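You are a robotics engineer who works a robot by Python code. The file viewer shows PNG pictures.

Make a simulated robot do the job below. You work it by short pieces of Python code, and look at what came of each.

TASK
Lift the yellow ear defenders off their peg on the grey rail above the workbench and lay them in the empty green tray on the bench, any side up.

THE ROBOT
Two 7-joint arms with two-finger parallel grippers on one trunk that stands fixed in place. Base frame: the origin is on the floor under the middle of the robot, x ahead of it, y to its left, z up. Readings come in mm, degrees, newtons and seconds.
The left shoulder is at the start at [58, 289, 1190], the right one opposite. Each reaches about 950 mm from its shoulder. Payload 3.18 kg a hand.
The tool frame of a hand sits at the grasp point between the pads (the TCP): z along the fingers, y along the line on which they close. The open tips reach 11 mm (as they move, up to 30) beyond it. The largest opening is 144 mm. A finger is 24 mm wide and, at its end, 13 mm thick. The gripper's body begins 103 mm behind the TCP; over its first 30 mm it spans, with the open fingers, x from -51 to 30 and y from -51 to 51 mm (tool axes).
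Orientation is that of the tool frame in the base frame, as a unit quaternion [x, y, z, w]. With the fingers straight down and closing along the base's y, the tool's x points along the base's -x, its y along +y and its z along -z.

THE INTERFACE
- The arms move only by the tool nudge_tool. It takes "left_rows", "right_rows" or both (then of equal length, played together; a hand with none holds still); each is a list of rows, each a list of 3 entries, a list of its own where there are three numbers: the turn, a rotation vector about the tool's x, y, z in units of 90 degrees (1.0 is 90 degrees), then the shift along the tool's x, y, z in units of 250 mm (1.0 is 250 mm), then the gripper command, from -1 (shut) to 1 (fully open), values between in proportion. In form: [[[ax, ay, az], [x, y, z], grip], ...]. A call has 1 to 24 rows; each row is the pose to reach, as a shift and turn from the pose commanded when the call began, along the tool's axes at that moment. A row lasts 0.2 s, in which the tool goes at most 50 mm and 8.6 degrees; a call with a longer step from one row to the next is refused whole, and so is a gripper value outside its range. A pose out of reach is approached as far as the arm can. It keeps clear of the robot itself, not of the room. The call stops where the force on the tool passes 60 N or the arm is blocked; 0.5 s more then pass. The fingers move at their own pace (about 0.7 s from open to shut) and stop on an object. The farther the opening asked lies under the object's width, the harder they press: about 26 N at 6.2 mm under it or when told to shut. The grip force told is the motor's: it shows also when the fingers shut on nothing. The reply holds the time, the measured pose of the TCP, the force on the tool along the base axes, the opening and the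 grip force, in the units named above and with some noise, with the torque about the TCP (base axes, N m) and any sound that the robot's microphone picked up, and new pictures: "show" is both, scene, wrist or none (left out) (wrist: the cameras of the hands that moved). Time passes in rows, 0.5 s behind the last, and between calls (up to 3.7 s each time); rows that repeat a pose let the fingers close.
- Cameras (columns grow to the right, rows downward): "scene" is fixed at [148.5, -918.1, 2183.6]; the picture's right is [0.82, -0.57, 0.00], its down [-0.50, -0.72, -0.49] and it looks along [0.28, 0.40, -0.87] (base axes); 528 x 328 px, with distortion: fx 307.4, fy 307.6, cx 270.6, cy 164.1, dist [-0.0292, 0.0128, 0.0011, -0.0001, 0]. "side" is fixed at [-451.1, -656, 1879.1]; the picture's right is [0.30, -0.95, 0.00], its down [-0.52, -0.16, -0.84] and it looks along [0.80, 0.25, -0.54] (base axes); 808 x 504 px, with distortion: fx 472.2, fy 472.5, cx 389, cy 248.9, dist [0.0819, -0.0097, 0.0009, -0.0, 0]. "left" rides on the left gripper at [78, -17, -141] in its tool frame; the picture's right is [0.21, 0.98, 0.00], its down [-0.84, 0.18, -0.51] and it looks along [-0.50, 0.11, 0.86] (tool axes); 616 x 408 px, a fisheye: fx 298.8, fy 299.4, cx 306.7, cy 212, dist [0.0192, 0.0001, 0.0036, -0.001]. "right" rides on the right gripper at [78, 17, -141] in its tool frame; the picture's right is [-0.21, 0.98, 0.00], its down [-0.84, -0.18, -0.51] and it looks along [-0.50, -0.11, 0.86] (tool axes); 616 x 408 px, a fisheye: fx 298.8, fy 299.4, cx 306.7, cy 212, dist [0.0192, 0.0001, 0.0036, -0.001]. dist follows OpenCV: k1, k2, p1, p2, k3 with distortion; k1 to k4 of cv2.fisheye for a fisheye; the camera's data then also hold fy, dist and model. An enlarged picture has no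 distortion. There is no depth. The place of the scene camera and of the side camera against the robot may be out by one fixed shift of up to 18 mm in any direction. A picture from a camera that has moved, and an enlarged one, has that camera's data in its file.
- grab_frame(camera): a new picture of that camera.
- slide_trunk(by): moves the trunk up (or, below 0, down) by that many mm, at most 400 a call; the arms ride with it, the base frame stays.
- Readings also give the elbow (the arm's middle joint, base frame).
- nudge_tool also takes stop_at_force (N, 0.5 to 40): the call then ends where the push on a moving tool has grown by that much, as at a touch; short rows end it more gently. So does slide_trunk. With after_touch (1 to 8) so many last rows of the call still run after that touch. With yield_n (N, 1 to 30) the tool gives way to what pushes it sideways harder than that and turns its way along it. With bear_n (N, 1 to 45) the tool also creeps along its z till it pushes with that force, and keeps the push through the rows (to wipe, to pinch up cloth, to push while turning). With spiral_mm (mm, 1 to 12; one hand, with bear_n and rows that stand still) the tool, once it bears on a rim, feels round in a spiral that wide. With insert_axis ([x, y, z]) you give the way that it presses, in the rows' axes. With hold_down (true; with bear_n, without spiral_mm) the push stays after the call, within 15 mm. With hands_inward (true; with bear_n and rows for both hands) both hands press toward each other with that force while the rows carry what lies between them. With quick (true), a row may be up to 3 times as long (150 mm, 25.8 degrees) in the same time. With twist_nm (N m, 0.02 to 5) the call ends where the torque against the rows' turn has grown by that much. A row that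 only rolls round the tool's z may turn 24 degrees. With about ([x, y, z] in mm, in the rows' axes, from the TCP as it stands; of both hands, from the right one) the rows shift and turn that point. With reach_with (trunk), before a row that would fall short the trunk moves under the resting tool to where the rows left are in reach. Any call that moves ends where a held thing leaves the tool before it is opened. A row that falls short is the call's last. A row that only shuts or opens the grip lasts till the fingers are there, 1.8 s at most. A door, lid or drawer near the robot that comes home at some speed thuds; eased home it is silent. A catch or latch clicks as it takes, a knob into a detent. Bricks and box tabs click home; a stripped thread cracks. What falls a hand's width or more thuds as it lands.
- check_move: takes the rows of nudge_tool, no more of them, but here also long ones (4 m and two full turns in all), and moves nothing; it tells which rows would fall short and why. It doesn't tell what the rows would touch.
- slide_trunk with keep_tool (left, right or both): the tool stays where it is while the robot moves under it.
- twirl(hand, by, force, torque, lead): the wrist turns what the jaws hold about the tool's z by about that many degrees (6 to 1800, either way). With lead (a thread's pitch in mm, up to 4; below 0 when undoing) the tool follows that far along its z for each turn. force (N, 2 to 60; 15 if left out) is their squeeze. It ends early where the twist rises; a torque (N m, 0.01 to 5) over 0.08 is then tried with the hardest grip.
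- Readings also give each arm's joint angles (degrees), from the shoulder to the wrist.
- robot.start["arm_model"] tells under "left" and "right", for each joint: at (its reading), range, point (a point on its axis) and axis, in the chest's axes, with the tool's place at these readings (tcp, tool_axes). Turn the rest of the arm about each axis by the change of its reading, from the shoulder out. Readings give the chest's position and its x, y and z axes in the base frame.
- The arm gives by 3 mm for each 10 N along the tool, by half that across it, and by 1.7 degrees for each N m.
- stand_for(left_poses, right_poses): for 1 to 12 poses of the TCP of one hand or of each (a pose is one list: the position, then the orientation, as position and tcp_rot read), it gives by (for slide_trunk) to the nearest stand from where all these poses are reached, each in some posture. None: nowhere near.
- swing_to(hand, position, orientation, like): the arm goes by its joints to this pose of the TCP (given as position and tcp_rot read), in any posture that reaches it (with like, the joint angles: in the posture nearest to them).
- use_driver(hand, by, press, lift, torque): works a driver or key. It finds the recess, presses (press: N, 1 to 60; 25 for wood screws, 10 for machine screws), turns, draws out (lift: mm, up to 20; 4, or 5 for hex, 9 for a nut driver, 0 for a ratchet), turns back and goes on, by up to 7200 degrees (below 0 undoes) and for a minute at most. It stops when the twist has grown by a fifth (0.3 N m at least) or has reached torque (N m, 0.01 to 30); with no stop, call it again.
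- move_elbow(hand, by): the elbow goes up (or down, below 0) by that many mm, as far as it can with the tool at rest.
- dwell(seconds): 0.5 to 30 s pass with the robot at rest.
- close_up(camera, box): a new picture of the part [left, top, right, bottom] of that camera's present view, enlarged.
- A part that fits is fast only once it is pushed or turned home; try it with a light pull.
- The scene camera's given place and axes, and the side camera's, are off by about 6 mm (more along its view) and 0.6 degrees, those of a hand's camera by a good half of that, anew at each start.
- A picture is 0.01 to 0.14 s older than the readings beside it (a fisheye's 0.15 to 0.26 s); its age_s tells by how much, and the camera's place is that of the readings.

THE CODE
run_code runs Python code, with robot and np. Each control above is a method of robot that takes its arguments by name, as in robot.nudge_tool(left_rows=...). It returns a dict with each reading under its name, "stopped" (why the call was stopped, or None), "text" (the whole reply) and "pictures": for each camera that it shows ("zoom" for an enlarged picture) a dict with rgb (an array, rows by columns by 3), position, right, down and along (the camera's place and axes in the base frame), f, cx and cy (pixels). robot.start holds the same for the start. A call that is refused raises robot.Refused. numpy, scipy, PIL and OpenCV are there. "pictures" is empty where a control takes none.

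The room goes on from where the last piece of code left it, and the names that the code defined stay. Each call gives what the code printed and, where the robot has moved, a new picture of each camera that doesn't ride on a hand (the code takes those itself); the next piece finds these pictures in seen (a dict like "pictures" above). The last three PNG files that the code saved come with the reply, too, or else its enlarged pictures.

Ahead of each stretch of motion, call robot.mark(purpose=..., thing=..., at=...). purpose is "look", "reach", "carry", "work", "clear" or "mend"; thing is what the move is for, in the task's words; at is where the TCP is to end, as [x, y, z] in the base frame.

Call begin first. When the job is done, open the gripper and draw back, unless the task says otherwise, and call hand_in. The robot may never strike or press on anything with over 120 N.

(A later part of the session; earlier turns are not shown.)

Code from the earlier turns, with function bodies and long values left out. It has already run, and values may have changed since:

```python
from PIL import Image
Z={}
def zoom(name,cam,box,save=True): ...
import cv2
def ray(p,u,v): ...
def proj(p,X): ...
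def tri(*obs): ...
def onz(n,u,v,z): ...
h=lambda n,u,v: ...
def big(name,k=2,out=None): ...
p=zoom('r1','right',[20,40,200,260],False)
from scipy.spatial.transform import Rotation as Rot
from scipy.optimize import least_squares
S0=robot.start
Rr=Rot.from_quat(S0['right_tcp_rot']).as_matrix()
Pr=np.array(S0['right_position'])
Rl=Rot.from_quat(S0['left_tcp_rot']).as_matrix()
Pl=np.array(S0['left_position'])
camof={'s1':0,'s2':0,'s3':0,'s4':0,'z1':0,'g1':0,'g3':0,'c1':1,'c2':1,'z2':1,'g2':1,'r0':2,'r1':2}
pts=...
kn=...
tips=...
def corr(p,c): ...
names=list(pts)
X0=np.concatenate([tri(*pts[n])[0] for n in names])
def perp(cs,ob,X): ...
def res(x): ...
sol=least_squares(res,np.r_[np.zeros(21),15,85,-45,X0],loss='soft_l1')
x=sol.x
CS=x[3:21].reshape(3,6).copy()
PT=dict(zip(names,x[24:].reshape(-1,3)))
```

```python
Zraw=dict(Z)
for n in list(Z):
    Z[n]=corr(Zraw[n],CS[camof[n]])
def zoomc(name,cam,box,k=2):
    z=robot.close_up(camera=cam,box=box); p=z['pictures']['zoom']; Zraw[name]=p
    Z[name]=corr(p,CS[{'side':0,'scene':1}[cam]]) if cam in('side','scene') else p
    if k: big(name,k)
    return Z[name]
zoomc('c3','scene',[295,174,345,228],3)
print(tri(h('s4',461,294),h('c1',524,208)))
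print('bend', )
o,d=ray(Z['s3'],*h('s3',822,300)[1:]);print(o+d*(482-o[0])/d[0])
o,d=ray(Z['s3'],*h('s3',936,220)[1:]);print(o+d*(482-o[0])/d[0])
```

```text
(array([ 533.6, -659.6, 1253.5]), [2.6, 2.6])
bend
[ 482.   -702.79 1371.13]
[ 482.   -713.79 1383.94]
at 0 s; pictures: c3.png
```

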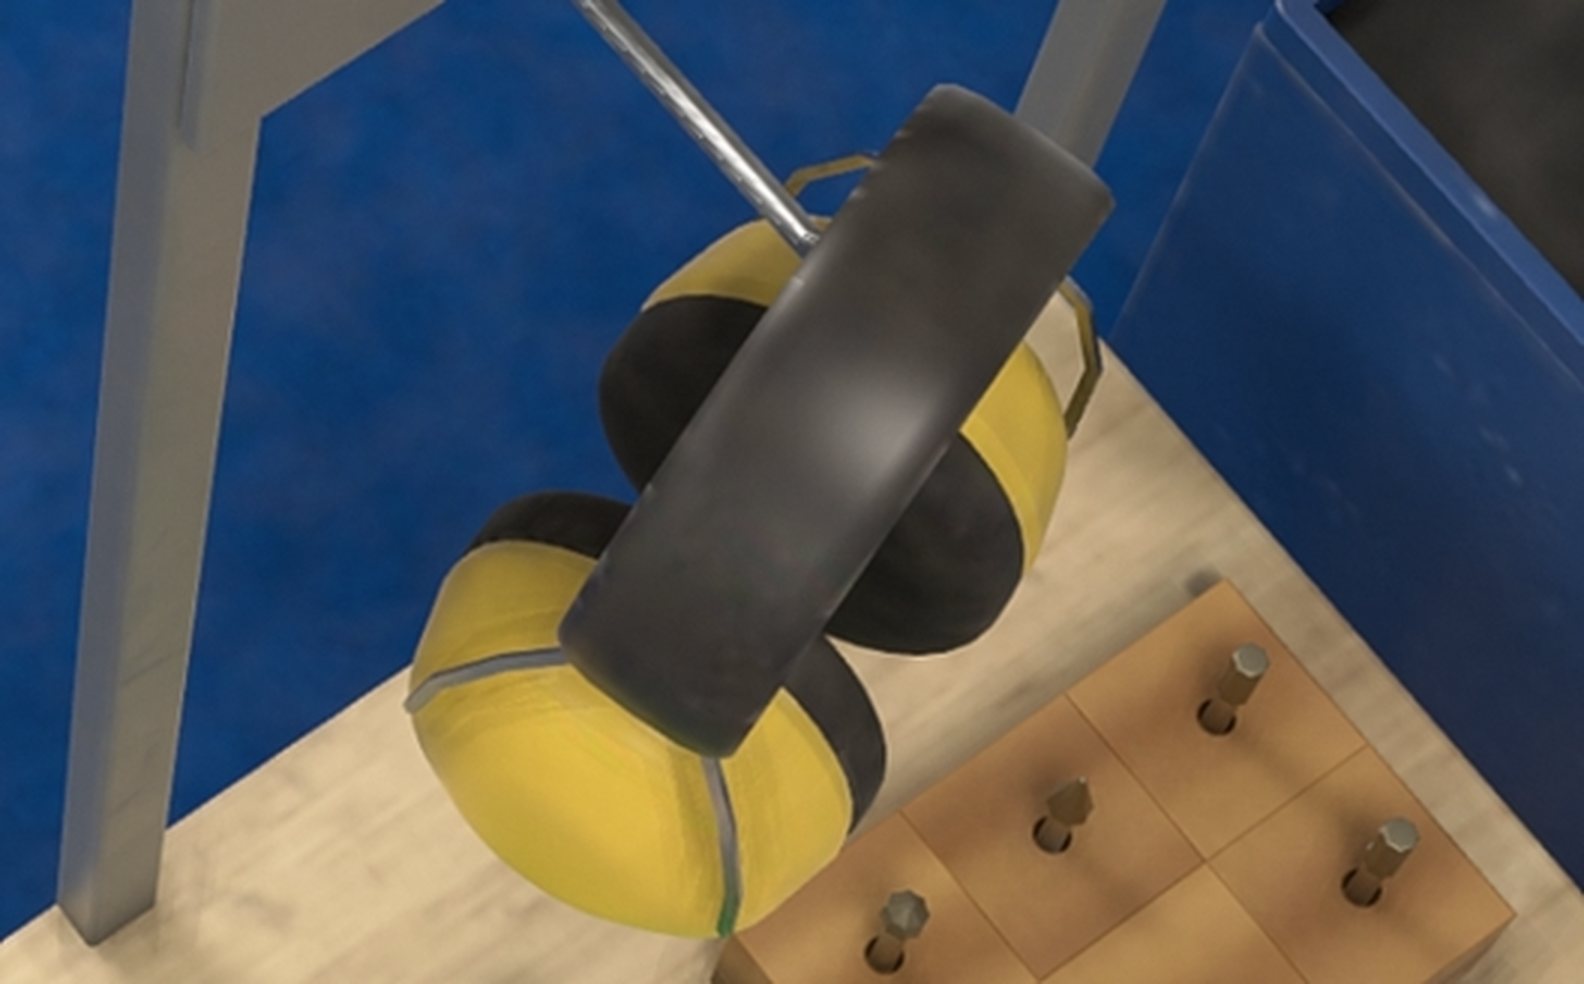

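```python
t3=lambda n,u,v:(n,(u+.5)/3-.5,(v+.5)/3-.5)
print('tip',tri(h('s3',934,221),t3('c3',797,283)))
edgeP=[h('s3',*q) for q in [(880,890),(917,780),(940,640),(945,520),(938,400),(918,290),(888,205),(852,152),(810,137),(760,165),(700,245),(660,325),(643,400)]]+[t3('c3',*q) for q in [(562,625),(598,560),(645,488),(700,410),(750,335),(800,268),(850,195),(895,135),(930,92)]]
edgeM=[h('s3',*q) for q in [(1190,870),(1220,770),(1238,620),(1240,520),(1225,350),(1195,240),(1160,185),(1110,145),(900,450),(925,370)]]+[t3('c3',*q) for q in [(738,750),(780,688),(828,630),(890,535),(960,432),(1025,338),(1075,265),(1112,205)]]
def frame(x):
    R=Rot.from_euler('ZXY',x[3:6],degrees=True).as_matrix();return x[:3],R  # cols C,T,U
ph=np.radians(np.linspace(-105,105,841))
def curve(x,s):
    O,R=frame(x);a,b,w=x[6:9]
    return O+np.c_[a*np.sin(ph),np.full_like(ph,s*w/2),b*np.cos(ph)]@R.T
def dcurve(ob,Cv):
    o,d=ray(Z[ob[0]],ob[1],ob[2]);v=Cv-o;e=v-np.outer(v@d,d)
    a=e[:-1];b=e[1:]-a;t=np.clip(-(a*b).sum(1)/(b*b).sum(1),0,1)
    return np.linalg.norm(a+t[:,None]*b,axis=1).min()
def resb(x):
    O,R=frame(x)
    cp,cm=curve(x,1),curve(x,-1)
    r=[dcurve(o,cp) for o in edgeP]+[dcurve(o,cm) for o in edgeM]
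    wc,wt,wu=x[9:12]
    r+=list(O+R@[-wc,wt,wu]-PT['w1'])+list(O+R@[-wc,-wt,wu]-PT['w2'])
    o,d=ray(Z['s4'],*h('s4',461,294)[1:]);v=O+R@[wc,wt,wu]-o;r+=list(v-d*(v@d))
    r.append((x[6]-x[7])/10)
    return np.array(r)
sb=least_squares(resb,[482,-722,1320,19,5,0,62,62,36,62,33,-70],loss='soft_l1',diff_step=1e-5,x_scale=1)
xb=sb.x;print(xb,np.round(sb.fun,1))
O0,R0=frame(xb);print(R0)
from PIL import ImageDraw
def overlay(name,curves,k=2,out=None):
    p=Z[name];im=Image.fromarray(p['rgb']);im=im.resize((im.width*k,im.height*k),Image.LANCZOS);d=ImageDraw.Draw(im)
    for c,col in curves:
        uv=(proj(p,c)+.5)*k-.5
        if len(uv)==1: d.ellipse([uv[0,0]-3,uv[0,1]-3,uv[0,0]+3,uv[0,1]+3],outline=col)
        else: d.line([tuple(q) for q in uv],fill=col,width=1)
    im.save((out or name+'_o')+'.png')
cv=[(curve(xb,1),'red'),(curve(xb,-1),'cyan')]
overlay('s1',cv);overlay('c3',cv)
```

```text
tip (array([ 466.9, -712.7, 1391.8]), [0.2, 0.2])
[ 480.37 -719.34 1332.87   18.93    4.85   -2.02   53.88   55.7    34.72   56.74   33.15  -79.58] [ 0.1  0.2  0.   0.3  0.6  0.8  0.7  0.1  0.   0.6  0.4  0.3  0.2  0.2  0.1  0.   0.4  0.2  0.5  0.2  0.2  0.1  0.5  0.6  0.1  0.2  0.1  0.4  0.4
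  1.4  0.1  0.5  0.4  0.5  0.5  0.   0.2  0.2  0.3  0.9 -0.   0.2 -0.2 -0.  -0.3  0.1  0.1 -0.5  0.1 -0.2]
[[ 0.95 -0.32 -0.01]
 [ 0.32  0.94 -0.09]
 [ 0.04  0.08  1.  ]]
at 0 s; pictures: s1_o.png, c3_o.png
```

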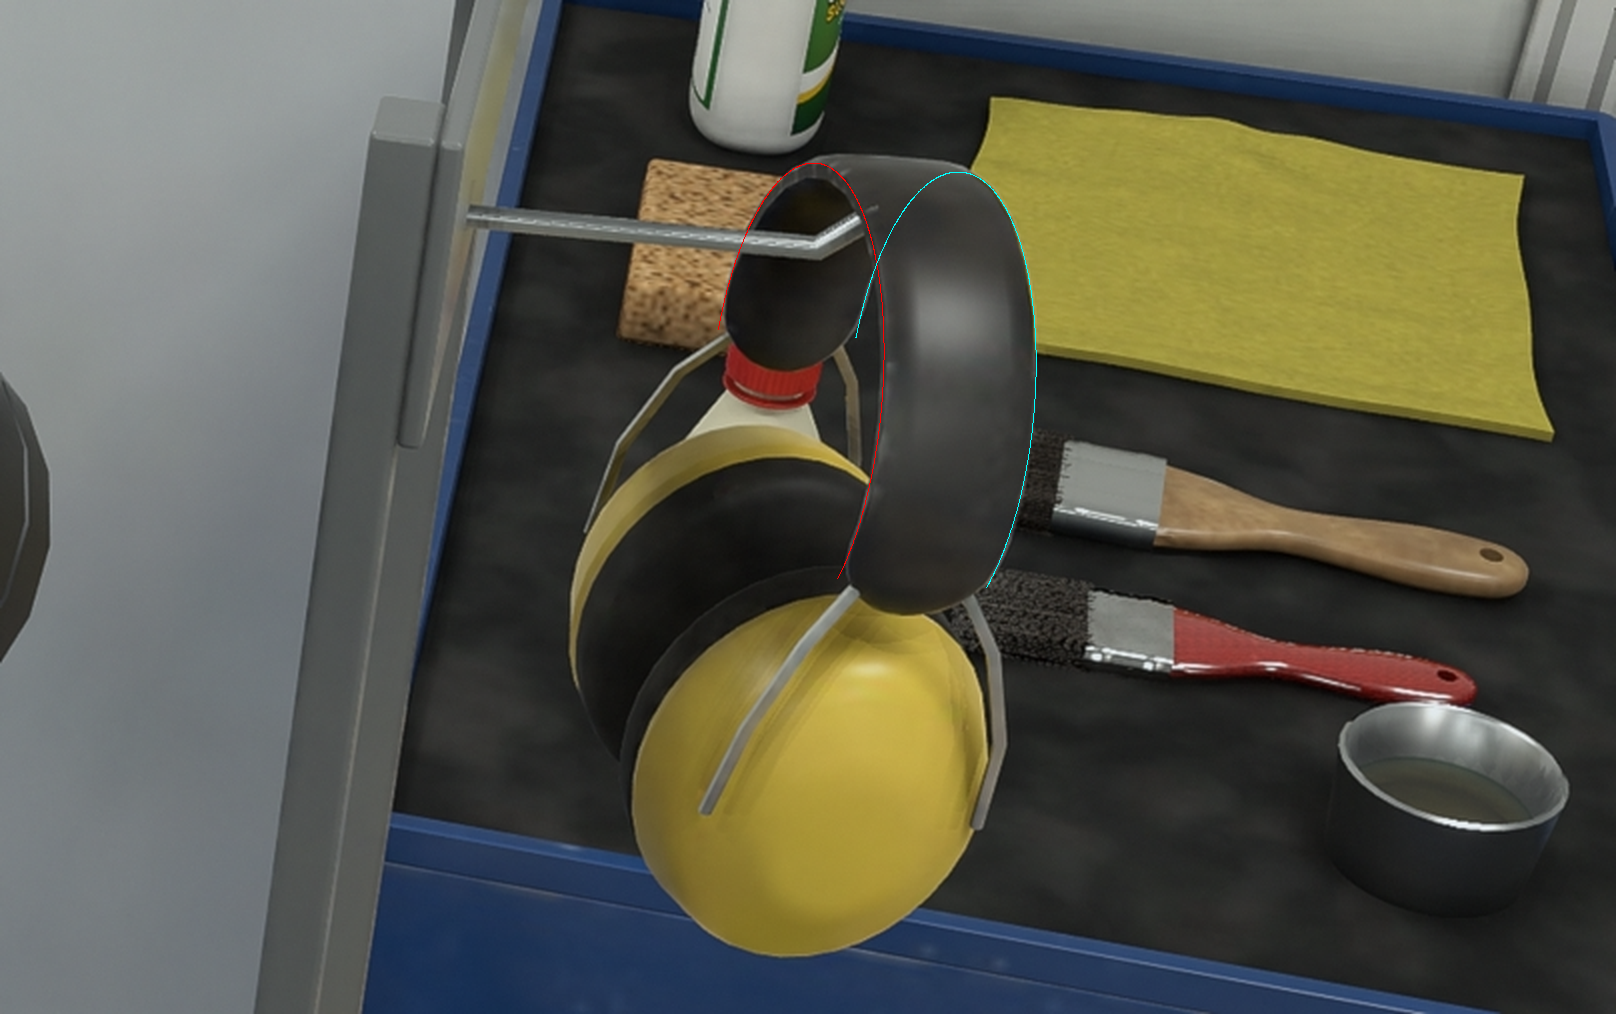

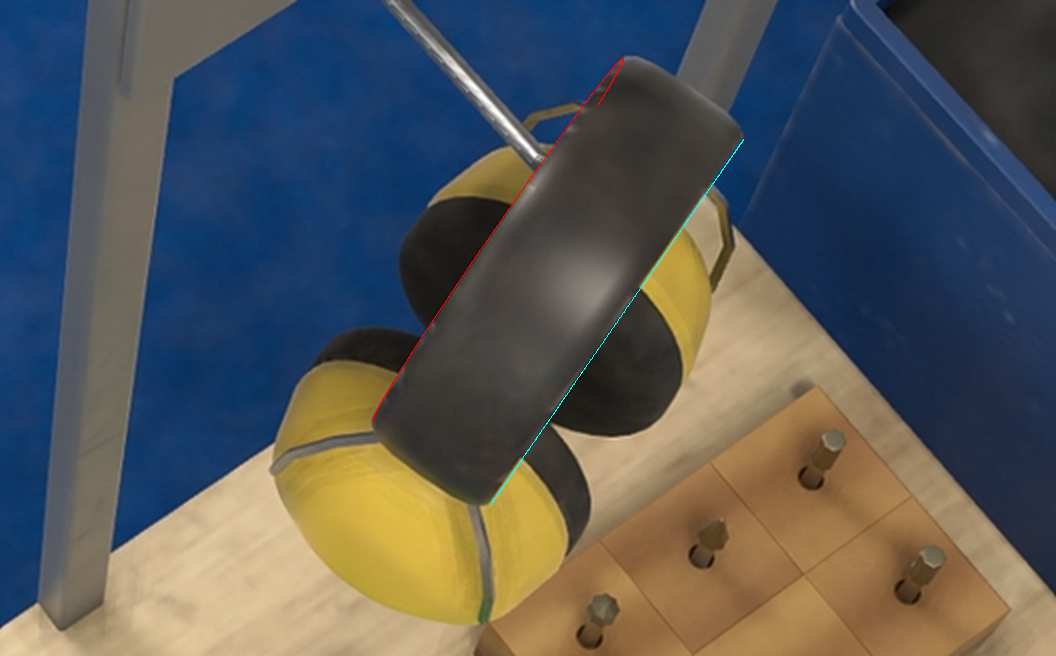

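```python
print('bend',tri(h('s3',822,300),t3('c3',808,240)))
th=np.linspace(0,2*np.pi,49)
def cup_rings(y,s,part):
    cc,cu,g,aT,aU,d1,d2,d3,k2,k3,kc=y
    g=np.radians(g);ax=np.array([s*np.cos(g),0,-np.sin(g)]);up=np.array([s*np.sin(g),0,np.cos(g)])
    c0=np.array([s*cc,0,cu])
    prof={'y':[(0,1),(d1,k2),((d1+d2)/2+2,(k2+k3)/2+.04),(d2,k3),(d2+3,k3*.5)],'k':[(0,kc),(-d3*.6,kc),(-d3,kc*.85)]}[part]
    return [c0+ax*d+np.outer(np.cos(th)*aT*k,[0,1,0])+np.outer(np.sin(th)*aU*k,up) for d,k in prof]
sil={(-1,'y'):[h('s4',*q) for q in [(532,710),(540,630),(580,545),(660,460),(740,412),(830,393),(1040,470),(1075,560),(1082,660),(1055,765),(1000,850),(920,915),(850,945),(770,954),(690,935),(610,880),(555,805)]]+[t3('c3',*q) for q in [(470,552),(440,600),(415,665),(420,730),(460,810),(530,880),(620,925),(700,938),(780,908),(835,855),(852,800),(825,735),(530,541)]],
(1,'y'):[h('s4',*q) for q in [(440,500),(435,410),(460,310),(520,225),(615,152),(710,130),(800,147),(880,200)]]+[t3('c3',*q) for q in [(645,305),(700,255),(760,220),(1030,345),(1060,400),(1066,470),(1045,540)]]+[h('r0',*q) for q in [(107,535),(95,565),(72,595),(35,614),(10,603)]]+[h('r1',*q) for q in[(470,1162),(500,1210)]],
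(-1,'k'):[h('s4',*q) for q in [(512,660),(535,555),(600,460),(700,385),(800,352)]]+[t3('c3',*q) for q in [(490,515),(540,492),(600,497),(850,665),(880,720),(884,780)]],
(1,'k'):[t3('c3',*q) for q in [(615,340),(598,395),(612,450),(850,645),(920,653),(985,630),(1018,580)]]+[h('s4',*q) for q in [(470,590),(505,645)]]+[h('r1',*q) for q in[(420,1131),(330,1165),(250,1210)]]}
def resc(y):
    r=[]
    for (s,part),obs in sil.items():
        P=O0+np.vstack(cup_rings(y,s,part))@R0.T
        for n in set(o[0] for o in obs) if False else sorted(set(o[0] for o in obs)):
            uv=proj(Z[n],P);hull=cv2.convexHull((uv).astype(np.float32),returnPoints=False).ravel();H=uv[hull]
            a=H;b=np.roll(H,-1,0)-H;nn=np.c_[b[:,1],-b[:,0]];nn/=np.linalg.norm(nn,axis=1)[:,None]+1e-9
            if ((uv.mean(0)-a)*nn).sum(1).mean()>0:nn=-nn
            sc=np.linalg.norm(P.mean(0)-Z[n]['position'])/Z[n]['f']*(.45 if n=='r1' else 1)
            for o in obs:
                if o[0]==n:r.append(((np.array(o[1:])-a)*nn).sum(1).max()*sc*(.5 if n[0]=='r' else 1))
    return np.array(r)
sc=least_squares(resc,[30,-75,10,37,47,15,32,15,.95,.65,1.0],loss='soft_l1',diff_step=1e-4)
yc=sc.x;print(yc,np.round(sc.fun,1))
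rings=[r for s in(-1,1) for part in 'yk' for r in cup_rings(yc,s,part)]
A=np.vstack(rings);print(A.min(0),A.max(0))
cv=[(O0+r@R0.T,'red') for r in rings]+[(curve(xb,1),'red'),(curve(xb,-1),'cyan')]
overlay('s1',cv);overlay('c3',cv);overlay('r0',cv)
```

```text
bend (array([ 481.2, -702.5, 1371.7]), [0.3, 0.3])
[ 28.8  -83.81  -0.28  41.07  49.92  13.64  29.47  15.99   0.95   0.65   1.01] [-0.2  0.1  0.6 -0.2 -0.3  0.4 -0.2  0.2  0.2  0.  -0.9 -0.2 -0.3 -0.7 -0.1  0.3  0.5  0.6 -0.3  0.1  0.3 -0.2 -0.3 -0.3 -0.   0.2  0.1  0.3 -0.2
 -0.1  0.4 -0.1  0.4 -0.4 -0.3  0.2  0.1  0.1  0.1  0.8 -0.7 -0.3  0.1  0.   0.3  0.1  0.5 -0.4  0.2  0.2 -0.1 -0.6  0.3  0.5 -0.8 -0.9  0.3 -0.6
 -0.2  0.4  0.5  0.5  0.3  0.7  1.   0.8 -0.   0.3 -1.  -1.4  0.3 -0.4 -0.6 -0.5 -0.5]
[ -61.35  -41.33 -134.09] [ 61.35  41.33 -33.57]
at 0 s; pictures: s1_o.png, c3_o.png, r0_o.png
```

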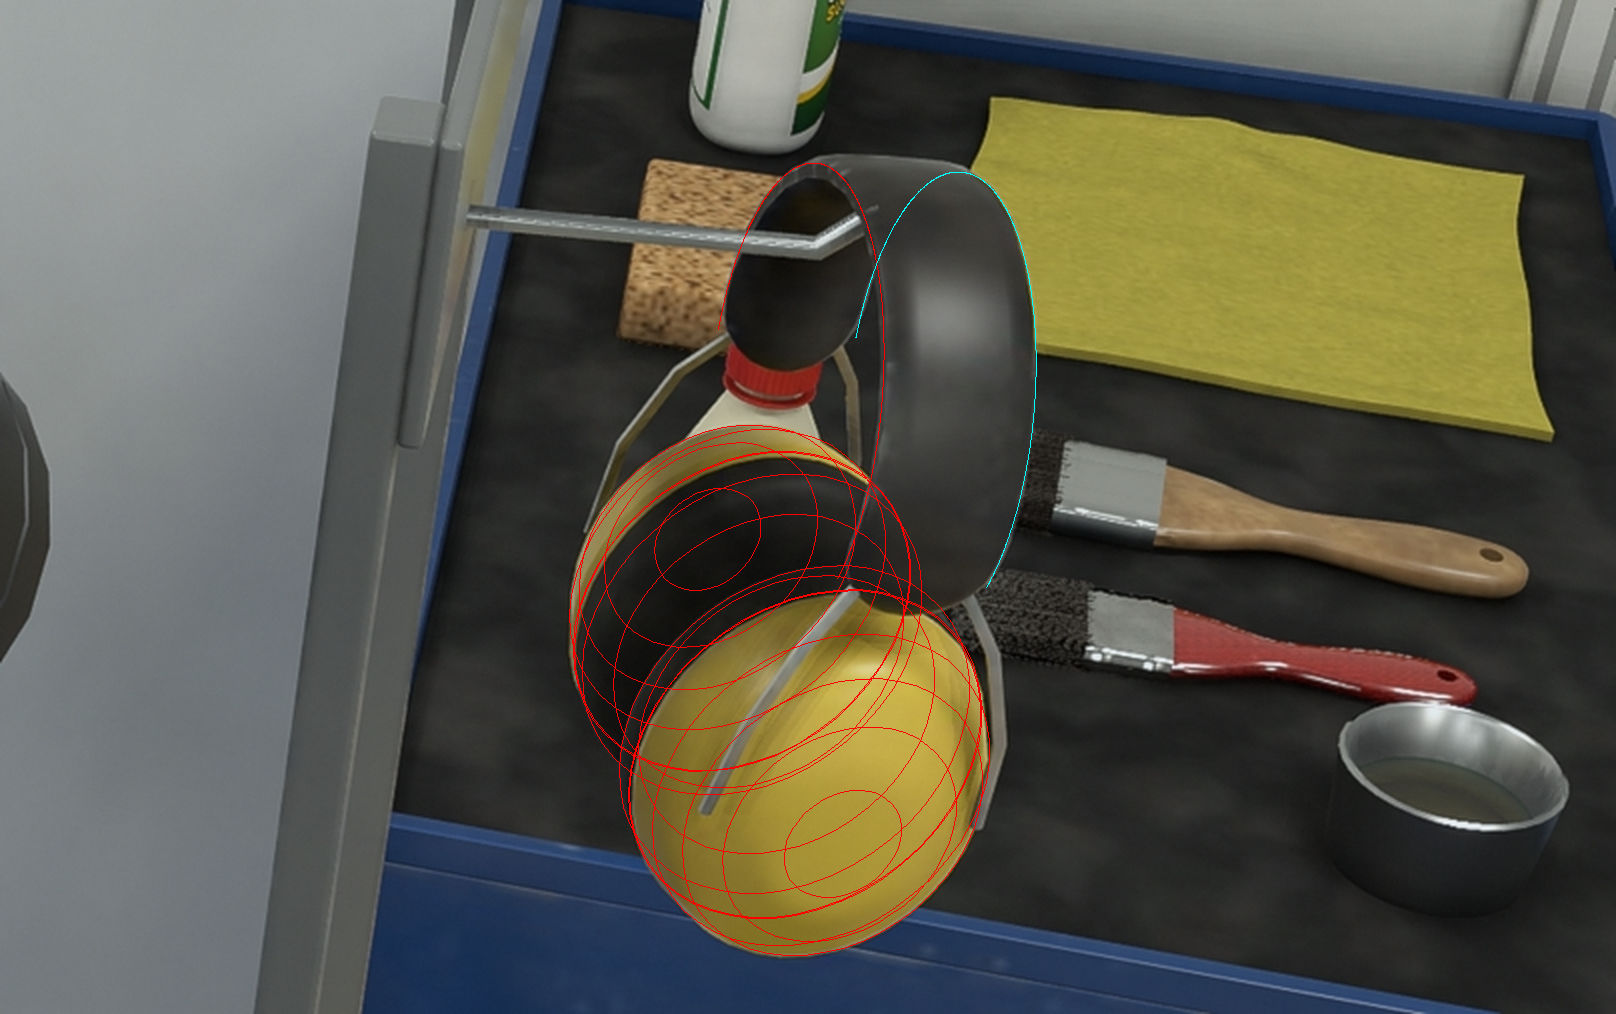

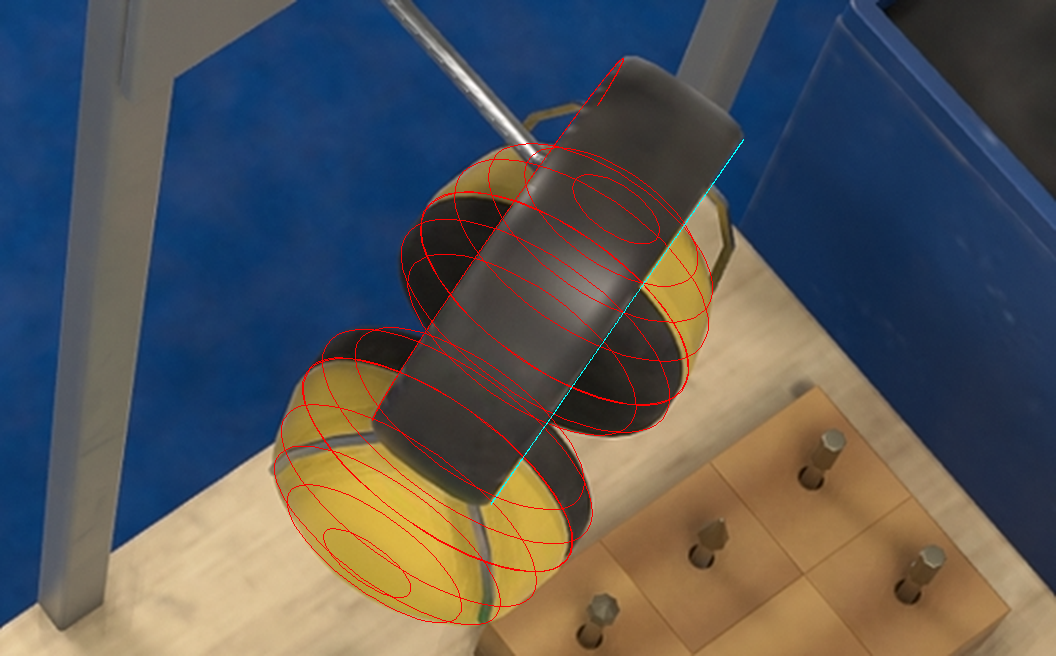

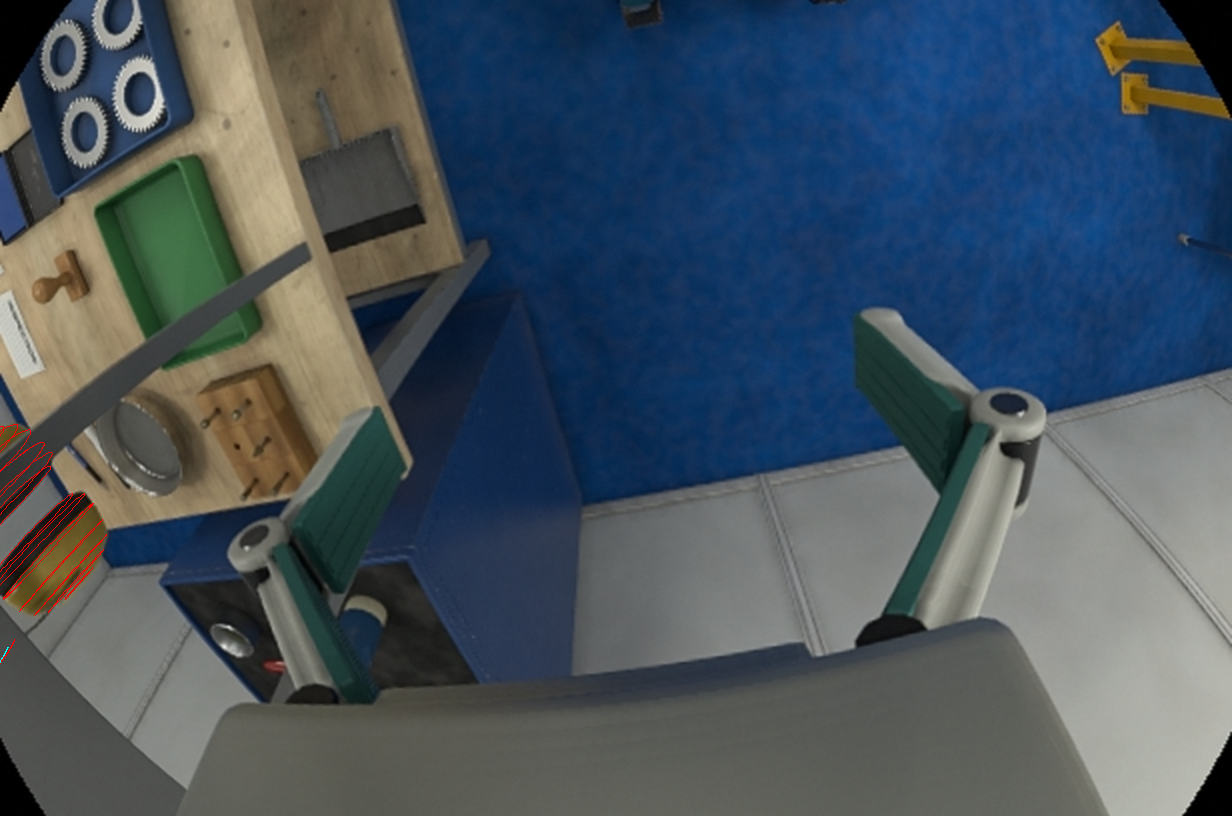

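```python
zoomc('t1','side',[495,355,580,460],2)
zoomc('t2','scene',[262,225,332,293],3)
```

```text
at 0 s; pictures: t1.png, t2.png
```

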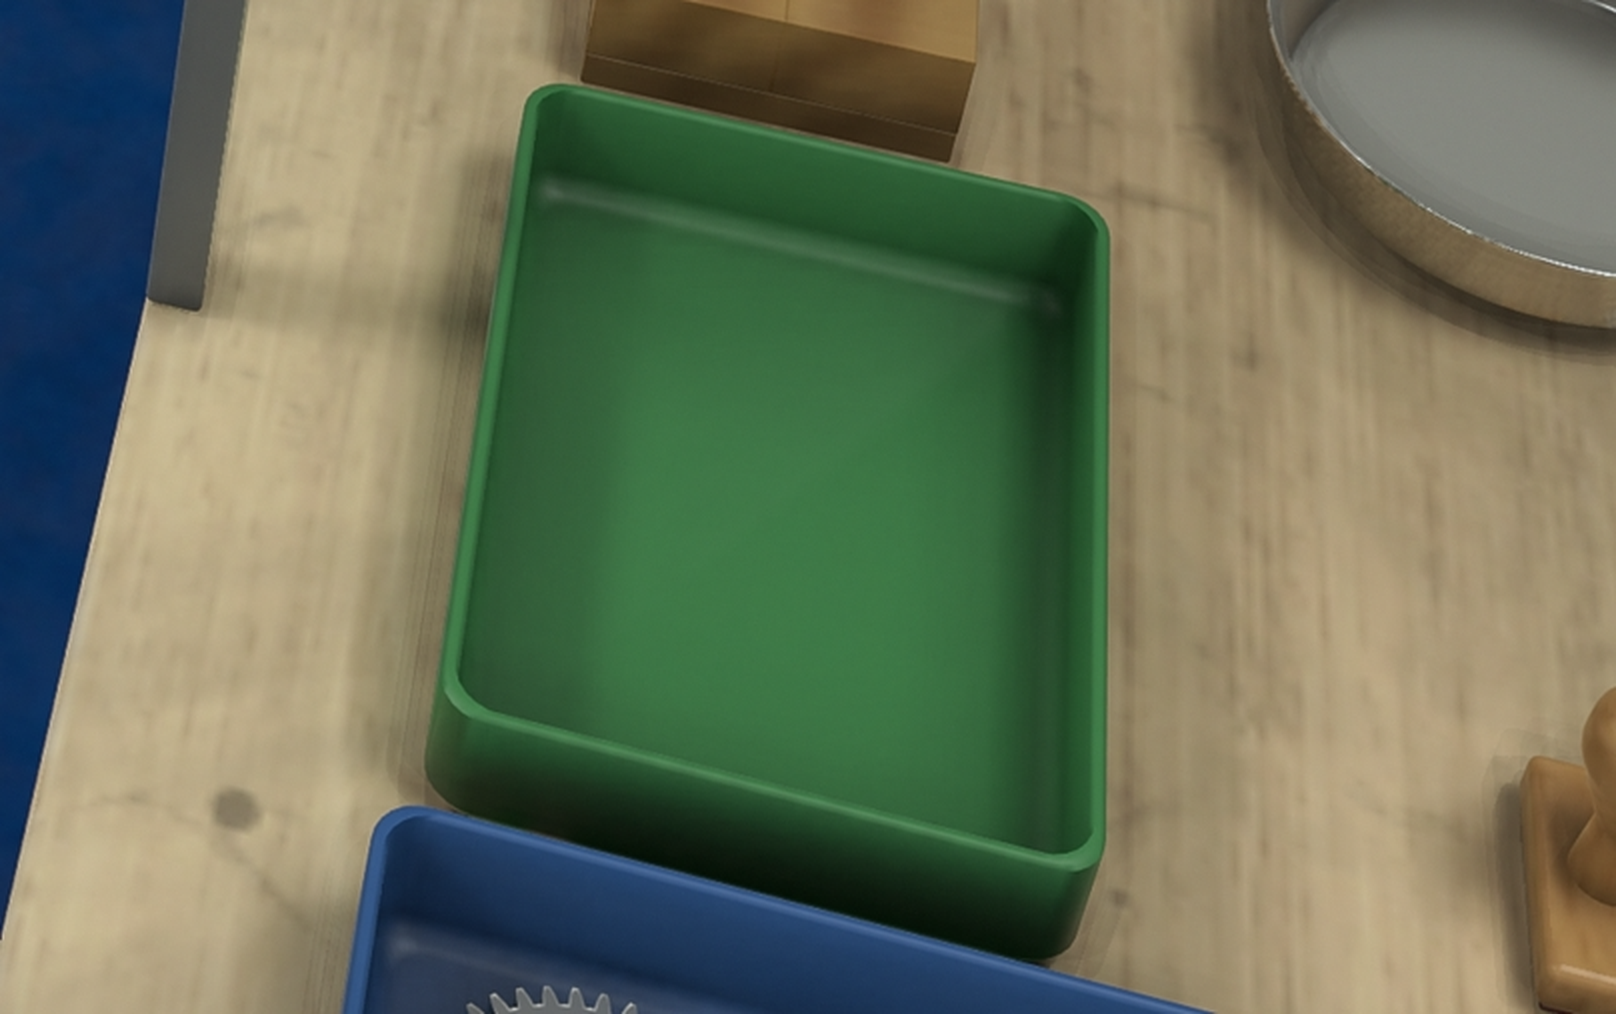

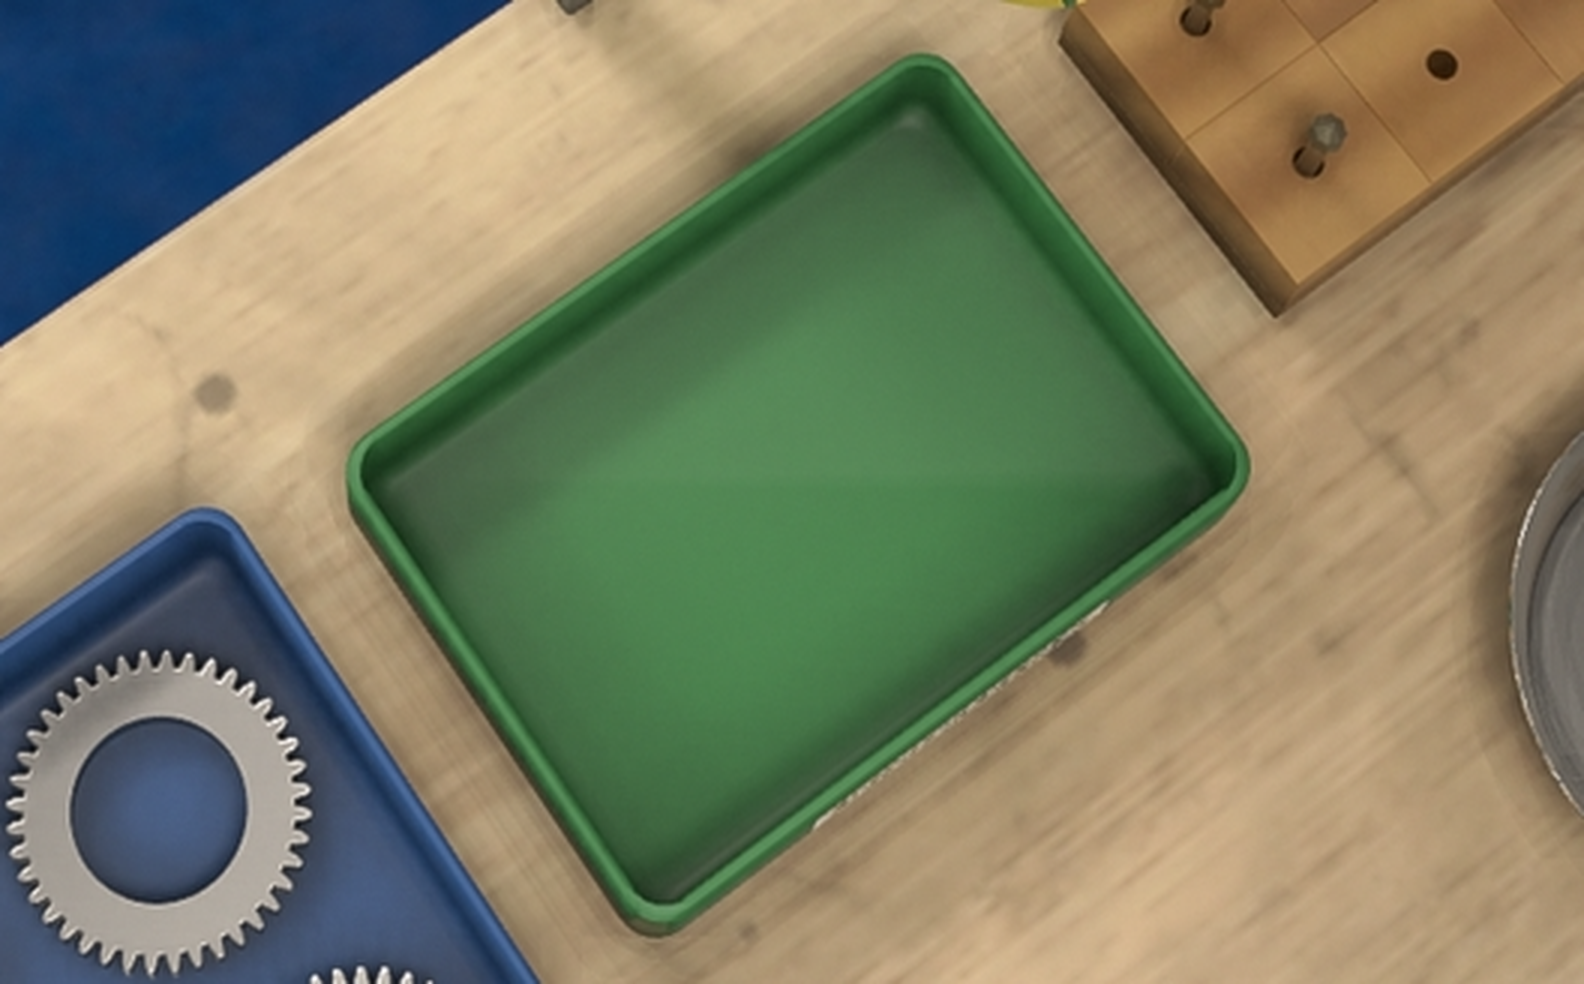

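```python
for zz in (930,934,938):
    print('z',zz)
    for lab,obs in {'+x':[h('t1',580,101),h('t1',1050,206),t3('t2',960,100),t3('t2',1215,428)],'-x':[h('t1',500,715),h('t1',1030,847),t3('t2',380,505),t3('t2',625,880)],'+y':[h('t1',536,140),h('t1',461,660),t3('t2',400,428),t3('t2',880,88)],'-y':[h('t1',1096,260),h('t1',1093,810),t3('t2',700,888),t3('t2',1205,503)]}.items():
        print(lab,[onz(*o,zz)[:2] for o in obs])
def pose_of(r,hand='right'):
    return np.array(r[hand+'_position'],float),Rot.from_quat(r[hand+'_tcp_rot']).as_matrix()
def mkrows(P0,R0_,poses):
    rows=[]
    for P,R,g in poses:
        rows.append([list(map(float,Rot.from_matrix(R0_.T@R).as_rotvec(degrees=True)/90)),list(map(float,R0_.T@(P-P0)/250)),float(g)])
    return rows
def grasp_in_obj(b,rad=66):
    b=np.radians(b);z=np.array([np.sin(b),0,-np.cos(b)]);y=np.array([0,1.,0]);return -z*rad,np.c_[np.cross(y,z),y,z]
def lay_obj(a,cup_x=442,y=-765,floor=898,dz=0):
    a=np.radians(a);U=np.array([-np.cos(a),0,np.sin(a)]);C=np.array([0,-1.,0]);T=np.cross(U,C)
    hz=np.hypot(50.3*np.sin(a),41.3*np.cos(a))
    return np.array([cup_x,y,floor+hz+dz])+84*U,np.c_[C,T,U]
for b in (30,45,60):
    pg,Rg=grasp_in_obj(b)
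    G=(O0+R0@pg,R0@Rg);Ol,Rl_=lay_obj(20);L=(Ol+Rl_@pg,Rl_@Rg)
    pre=G[0]-G[1][:,2]*70
    print(b,G[0],G[1][:,2],L[0],L[1][:,2],'turn',np.degrees(Rot.from_matrix(Rr.T@G[1]).magnitude()),np.degrees(Rot.from_matrix(G[1].T@L[1]).magnitude()))
    ps=[(np.array([340,-500,1450.]),Rr,0),(pre,G[1],0),(G[0],G[1],0),(G[0]+[0,0,18],G[1],0),(G[0]+[-10,-60,18],G[1],0),(L[0]+[0,0,120],L[1],0),(L[0],L[1],0)]
    print(robot.check_move(right_rows=mkrows(Pr,Rr,ps))['text'])
    print(robot.stand_for(right_poses=[list(p)+list(Rot.from_matrix(R).as_quat()) for p,R,_ in ps[1:]])['text'])
```

```text
z 930
+x [array([ 494.5, -703.3]), array([ 494. , -824.9]), array([ 492.6, -708.2]), array([ 493.2, -821.8])]
-x [array([ 291.9, -704.1]), array([ 292.8, -823.7]), array([ 290.7, -706.8]), array([ 289. , -823.6])]
+y [array([ 476.7, -693.4]), array([ 304.6, -693.5]), array([ 307.1, -692.7]), array([ 475.8, -692.3])]
-y [array([ 478.5, -836.6]), array([ 307.3, -837.4]), array([ 304.2, -836.5]), array([ 477.8, -835.9])]
z 934
+x [array([ 490.5, -703.1]), array([ 490. , -824.2]), array([ 491.5, -708.9]), array([ 492.1, -822.1])]
-x [array([ 288.8, -703.9]), array([ 289.6, -823.1]), array([ 290.2, -707.5]), array([ 288.6, -823.9])]
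+y [array([ 472.8, -693.3]), array([ 301.4, -693.4]), array([ 306.6, -693.5]), array([ 474.7, -693. ])]
-y [array([ 474.6, -835.9]), array([ 304. , -836.6]), array([ 303.7, -836.8]), array([ 476.8, -836.2])]
z 938
+x [array([ 486.5, -703. ]), array([ 486. , -823.5]), array([ 490.3, -709.6]), array([ 491. , -822.5])]
-x [array([ 285.6, -703.8]), array([ 286.5, -822.4]), array([ 289.7, -708.2]), array([ 288.1, -824.2])]
+y [array([ 468.9, -693.2]), array([ 298.2, -693.3]), array([ 306. , -694.2]), array([ 473.7, -693.8])]
-y [array([ 470.6, -835.1]), array([ 300.8, -835.9]), array([ 303.2, -837.1]), array([ 475.7, -836.5])]
30 [ 448.8  -735.16 1388.63] [ 0.48  0.24 -0.84] [ 309.36 -732.    988.73] [ 0.81 -0.5  -0.3 ] turn 36.65514850830345 120.21025057871607
right hand would fall short: row 1, 2, 3, 4, 5, 6, 7 (row 1: joint 1, 6 at its end (1 is at the shoulder); short by 134.0 mm and 0.0 degrees; another posture of the arm reaches the last pose; with reach_with the robot looks for a place from which the rows are in reach)
by: None
45 [ 435.93 -738.6  1377.71] [ 0.67  0.29 -0.68] [ 319.21 -718.33  985.14] [ 0.66 -0.71 -0.24] turn 49.93055002015031 120.21025057871607
right hand would fall short: row 1, 2, 3, 5, 6, 7 (row 1: joint 1, 6 at its end (1 is at the shoulder); short by 134.0 mm and 0.0 degrees; another posture of the arm reaches the last pose; with reach_with the robot looks for a place from which the rows are in reach)
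by: None
60 [ 426.08 -740.72 1363.72] [ 0.82  0.32 -0.47] [ 332.06 -707.84  980.47] [ 0.47 -0.87 -0.17] turn 63.93648249476927 120.21025057871607
right hand would fall short: row 1, 2, 6, 7 (row 1: joint 1, 6 at its end (1 is at the shoulder); short by 134.0 mm and 0.0 degrees; another posture of the arm reaches the last pose; with reach_with the robot looks for a place from which the rows are in reach)
by: None
at 0 s; pictures: scene, side
```

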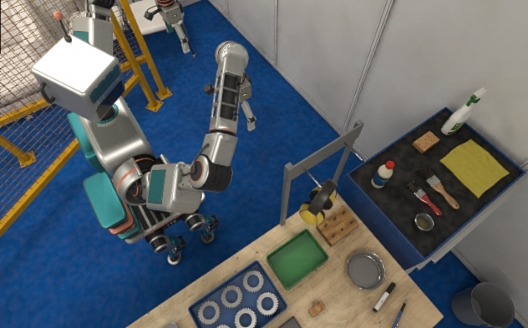

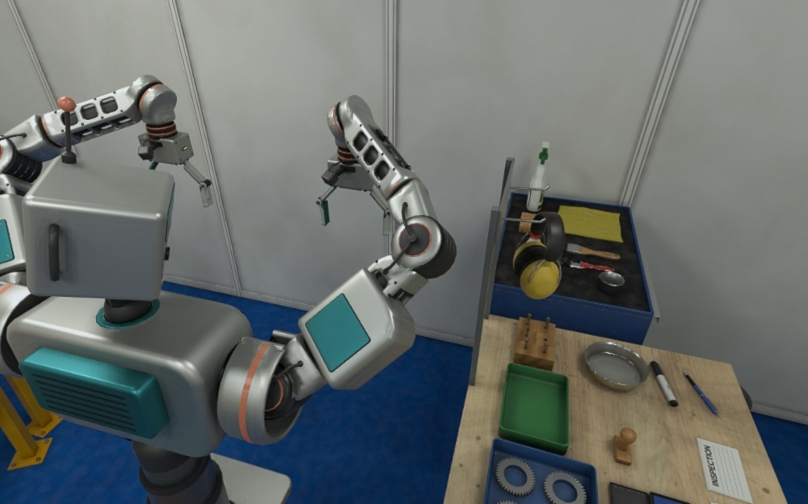

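```python
AM=S0['arm_model']['right'];q0=np.array(AM['at']);RNG=np.array(AM['range']);AP=np.array(AM['point']);AX=np.array(AM['axis']);AX/=np.linalg.norm(AX,axis=1)[:,None]
Tt=np.array(AM['tool_axes']).T;u_,_,v_=np.linalg.svd(Tt);Tt=u_@v_;Tp=np.array(AM['tcp'])
CH=(np.array(S0['chest position']),np.array(S0['chest axes']).T)
def rod(a,t):
    K=np.array([[0,-a[2],a[1]],[a[2],0,-a[0]],[-a[1],a[0],0]]);return np.eye(3)+np.sin(t)*K+(1-np.cos(t))*K@K
def fk(q,ch=None,full=False):
    ch=ch or CH;R=ch[1].copy();t=ch[0].copy();J=[];Ax=[]
    for i in range(7):
        J.append(R@AP[i]+t);Ax.append(R@AX[i])
        Ri=rod(AX[i],np.radians(q[i]-q0[i]));t=t+R@(AP[i]-Ri@AP[i]);R=R@Ri
    if full:return R@Tp+t,R@Tt,np.array(J),np.array(Ax)
    return R@Tp+t,R@Tt
print(fk(q0,full=True))
def ik(P,R,q,ch=None,it=80,center=0.0):
    q=np.array(q,float)
    for _ in range(it):
        p,r,J,Ax=fk(q,ch,True)
        e=np.r_[P-p,200*Rot.from_matrix(R@r.T).as_rotvec()]
        if np.linalg.norm(e)<.05 and center==0:break
        Jm=np.r_[np.cross(Ax,p-J).T,200*Ax.T]
        free=np.ones(7,bool)
        for _ in range(3):
            Jf=Jm*free;Jp=Jf.T@np.linalg.inv(Jf@Jf.T+50*np.eye(6));dq=Jp@e
            if center:
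                u=(q-RNG.mean(1))/(np.ptp(RNG,axis=1)/2);dq+=(np.eye(7)-Jp@Jf)@(-center*u**5*free)
            qn=q+np.degrees(dq);bad=((qn<RNG[:,0])&(q<=RNG[:,0]+1e-6))|((qn>RNG[:,1])&(q>=RNG[:,1]-1e-6))
            if not bad.any():break
            free&=~bad
        m=np.abs(dq).max();dq*=min(1,.3/max(m,1e-9))
        q=np.clip(q+np.degrees(dq),RNG[:,0],RNG[:,1])
    p,r=fk(q,ch);return q,np.linalg.norm(np.r_[P-p,200*Rot.from_matrix(R@r.T).as_rotvec()])
rng=np.random.default_rng(0)
def allik(P,R,n=30,ch=None):
    out=[]
    for _ in range(n):
        q,e=ik(P,R,rng.uniform(RNG[:,0],RNG[:,1]),ch,60,center=.3)
        q,e=ik(P,R,q,ch,20)
        if e<1 and not any(np.abs(q-o).max()<20 for o in out):out.append(q)
    return out
Rflip=np.diag([-1.,-1,1])
for b in (45,60):
  for fl in (0,1):
    pg,Rg=grasp_in_obj(b);Rg=Rg@Rflip if fl else Rg
    G=(O0+R0@pg,R0@Rg);Ol,Rl_=lay_obj(20);L=(Ol+Rl_@pg,Rl_@Rg)
    for nm,X in(('G',G),('L',L)):
        print(b,fl,nm,robot.stand_for(right_poses=[list(X[0])+list(Rot.from_matrix(X[1]).as_quat())])['text'])
        for q in allik(*X):print('   ',np.round(q),np.round(fk(q,full=True)[2][[3,5]]).tolist())
```

```text
(array([ 451.35, -289.  , 1312.05]), array([[-1.,  0.,  0.],
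       [ 0.,  1.,  0.],
       [-0.,  0., -1.]]), array([[  56.59, -215.9 , 1190.65],
       [  56.59, -288.9 , 1190.65],
       [ 104.33, -361.1 , 1257.29],
       [ 234.5 , -507.  , 1423.61],
       [ 312.92, -451.5 , 1481.09],
       [ 451.21, -289.1 , 1563.04],
       [ 451.24, -289.1 , 1508.1 ]]), array([[ 0.  , -1.  ,  0.  ],
       [ 0.81,  0.  , -0.58],
       [ 0.44, -0.66,  0.61],
       [-0.67,  0.21,  0.71],
       [ 0.61,  0.71,  0.36],
       [ 0.11,  0.86, -0.5 ],
       [ 0.  ,  0.  , -1.  ]]))
45 0 G by: 0.0
    [ 155.   29.   95.   47.  -54. -137.  -33.] [[199.0, -494.0, 1458.0], [267.0, -812.0, 1548.0]]
    [  9. 120.   6.  47. -72. 113.  98.] [[65.0, -604.0, 1376.0], [267.0, -812.0, 1548.0]]
    [  -2.  141.  -44.   47. -122. -110.  -34.] [[99.0, -533.0, 1459.0], [267.0, -812.0, 1548.0]]
    [ -13.  107.   64.   47.  159. -134.   15.] [[104.0, -629.0, 1316.0], [267.0, -812.0, 1548.0]]
    [155.  29.  95.  47.  22. 137.  44.] [[198.0, -494.0, 1458.0], [267.0, -812.0, 1548.0]]
    [ 144.   74.  -78.   47.  154. -148.   27.] [[132.0, -630.0, 1298.0], [267.0, -812.0, 1548.0]]
    [ 154.   74.  -94.   47. -134.  142.   91.] [[120.0, -630.0, 1305.0], [267.0, -812.0, 1548.0]]
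45 0 L by: 0.0
    [-15.   5.  61. 139.  37. -66.  97.] [[-36.0, -348.0, 842.0], [152.0, -541.0, 1046.0]]
    [  44.   -9.   95.  139.   55. -100.   46.] [[296.0, -265.0, 916.0], [152.0, -541.0, 1046.0]]
    [ 12. 121. -75. 139. 127.  93.  21.] [[36.0, -615.0, 1354.0], [152.0, -541.0, 1046.0]]
    [ 124.  147. -129.  139.    9.  -58.  159.] [[-183.0, -508.0, 1022.0], [152.0, -541.0, 1046.0]]
    [120.  28. 129. 139. 129. 121.  65.] [[341.0, -479.0, 1319.0], [152.0, -541.0, 1046.0]]
    [ 129.   33.  129.  139.   27. -118.  -43.] [[302.0, -510.0, 1347.0], [152.0, -541.0, 1046.0]]
    [ 19.  -8.  79. 139.  51. -85.  64.] [[166.0, -272.0, 843.0], [152.0, -541.0, 1046.0]]
45 1 G by: 0.0
    [ 157.   30.   99.   47.  -63. -133.  145.] [[188.0, -495.0, 1462.0], [267.0, -812.0, 1548.0]]
    [ 158.   30.  101.   47.   19.  131. -131.] [[183.0, -496.0, 1464.0], [267.0, -812.0, 1548.0]]
    [ 155.   74.  -95.   47. -134.  141.  -88.] [[119.0, -630.0, 1305.0], [267.0, -812.0, 1548.0]]
    [ -25.  106.   84.   47.  156. -141. -159.] [[119.0, -630.0, 1306.0], [267.0, -812.0, 1548.0]]
    [  -5.  143.  -50.   47. -114. -112.  144.] [[111.0, -525.0, 1464.0], [267.0, -812.0, 1548.0]]
    [  9. 120.   6.  47. -72. 113. -82.] [[64.0, -603.0, 1377.0], [267.0, -812.0, 1548.0]]
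    [ 139.   73.  -68.   47.  154. -153. -149.] [[140.0, -629.0, 1295.0], [267.0, -812.0, 1548.0]]
45 1 L by: 0.0
    [ -19.  129.  -59.  139.  125.  104. -145.] [[148.0, -588.0, 1380.0], [152.0, -541.0, 1046.0]]
    [ -8.   2.  64. 139.  41. -69. -91.] [[3.0, -327.0, 831.0], [152.0, -541.0, 1046.0]]
    [ 147.   44.  126.  139.   16. -110.  114.] [[211.0, -562.0, 1377.0], [152.0, -541.0, 1046.0]]
    [-49.  28.  51. 139. 163.  57. 117.] [[-173.0, -481.0, 982.0], [152.0, -541.0, 1046.0]]
    [ 48. 120. -98. 139.  -3. -82.  53.] [[-59.0, -619.0, 1297.0], [152.0, -541.0, 1046.0]]
    [ 111.   21.  127.  139.  133.  123. -105.] [[375.0, -443.0, 1280.0], [152.0, -541.0, 1046.0]]
    [ 18. 121. -79. 139.   1. -91.  72.] [[18.0, -617.0, 1346.0], [152.0, -541.0, 1046.0]]
    [  99.  133. -124.  139.  143.   65.  157.] [[-168.0, -573.0, 1146.0], [152.0, -541.0, 1046.0]]
60 0 G by: 0.0
    [ 39. 114. -16.  63. -61.  94. 108.] [[-2.0, -626.0, 1319.0], [220.0, -822.0, 1481.0]]
    [156.  28.  93.  63.  35. 135.  34.] [[194.0, -486.0, 1466.0], [220.0, -822.0, 1481.0]]
    [ 156.   28.   93.   63.  -45. -135.  -46.] [[195.0, -486.0, 1466.0], [220.0, -822.0, 1481.0]]
    [ 103.   87.  -37.   63.  148. -125.   16.] [[87.0, -652.0, 1222.0], [220.0, -822.0, 1481.0]]
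    [  11.  140.  -50.   63. -122.  -93.  -51.] [[38.0, -539.0, 1456.0], [220.0, -822.0, 1481.0]]
    [  16.   92.   44.   63. -111.  119.  110.] [[70.0, -652.0, 1231.0], [220.0, -822.0, 1481.0]]
    [ 116.   88.  -51.   63. -118.  123.  109.] [[83.0, -652.0, 1224.0], [220.0, -822.0, 1481.0]]
    [   4.   92.   57.   63.  150. -120.   12.] [[72.0, -652.0, 1230.0], [220.0, -822.0, 1481.0]]
60 0 L by: 0.0
    [-32.  25.  36. 139. 132.  80. -71.] [[-102.0, -461.0, 910.0], [214.0, -490.0, 1023.0]]
    [ 109.    9.  138.  139.   55. -102.  -31.] [[404.0, -367.0, 1274.0], [214.0, -490.0, 1023.0]]
    [ 42. 106. -87. 139. 128. 118. -17.] [[13.0, -648.0, 1244.0], [214.0, -490.0, 1023.0]]
    [ -7.  -2.  48. 139.   2. -62. 107.] [[17.0, -299.0, 828.0], [214.0, -491.0, 1023.0]]
    [155.  58. 142. 139. 138. 123.  11.] [[158.0, -609.0, 1334.0], [214.0, -490.0, 1023.0]]
    [  -3.  111.  -52.  139.   36. -122.  -99.] [[86.0, -637.0, 1299.0], [214.0, -491.0, 1023.0]]
    [  32.  106.  -79.  139.   29. -119. -114.] [[26.0, -647.0, 1256.0], [214.0, -491.0, 1023.0]]
    [ 83. -13. 121. 139.  49. -82.  -5.] [[411.0, -234.0, 1120.0], [214.0, -490.0, 1023.0]]
60 1 G by: 0.0
    [ 159.   28.   96.   63.  -52. -130.  131.] [[182.0, -487.0, 1471.0], [220.0, -822.0, 1481.0]]
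    [ 161.   28.   99.   63.   33.  126. -140.] [[171.0, -488.0, 1475.0], [220.0, -822.0, 1481.0]]
    [   8.  142.  -53.   63. -116.  -95.  128.] [[48.0, -532.0, 1463.0], [220.0, -822.0, 1481.0]]
    [  80.   80.   -0.   63.  145. -140. -153.] [[127.0, -647.0, 1208.0], [220.0, -822.0, 1481.0]]
    [ 41. 111. -14.  63. -66.  96. -70.] [[3.0, -631.0, 1306.0], [220.0, -822.0, 1481.0]]
    [ 113.   88.  -47.   63. -118.  124.  -71.] [[84.0, -652.0, 1223.0], [220.0, -822.0, 1481.0]]
60 1 L by: 0.0
    [  67.  107. -108.  139.  126.  115.  158.] [[-17.0, -646.0, 1214.0], [214.0, -490.0, 1023.0]]
    [-25.  17.  38. 139.  -3. -74. -38.] [[-80.0, -415.0, 876.0], [214.0, -491.0, 1023.0]]
    [-26.  18.  38. 139. 135.  75. 102.] [[-84.0, -422.0, 881.0], [214.0, -490.0, 1023.0]]
    [   9.  109.  -60.  139.   33. -121.   75.] [[62.0, -642.0, 1283.0], [214.0, -491.0, 1023.0]]
    [ 114.   15.  141.  139.   55. -106.  144.] [[388.0, -399.0, 1298.0], [214.0, -490.0, 1023.0]]
    [  61.  106. -103.  139.   24. -116.   56.] [[-9.0, -647.0, 1222.0], [214.0, -490.0, 1023.0]]
    [ 148.   53.  144.  139.   46. -123.  104.] [[194.0, -590.0, 1345.0], [214.0, -490.0, 1023.0]]
    [-13.   4.  45. 139.  -1. -65. -62.] [[-18.0, -333.0, 836.0], [214.0, -491.0, 1023.0]]
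at 0 s; pictures: scene, side
```

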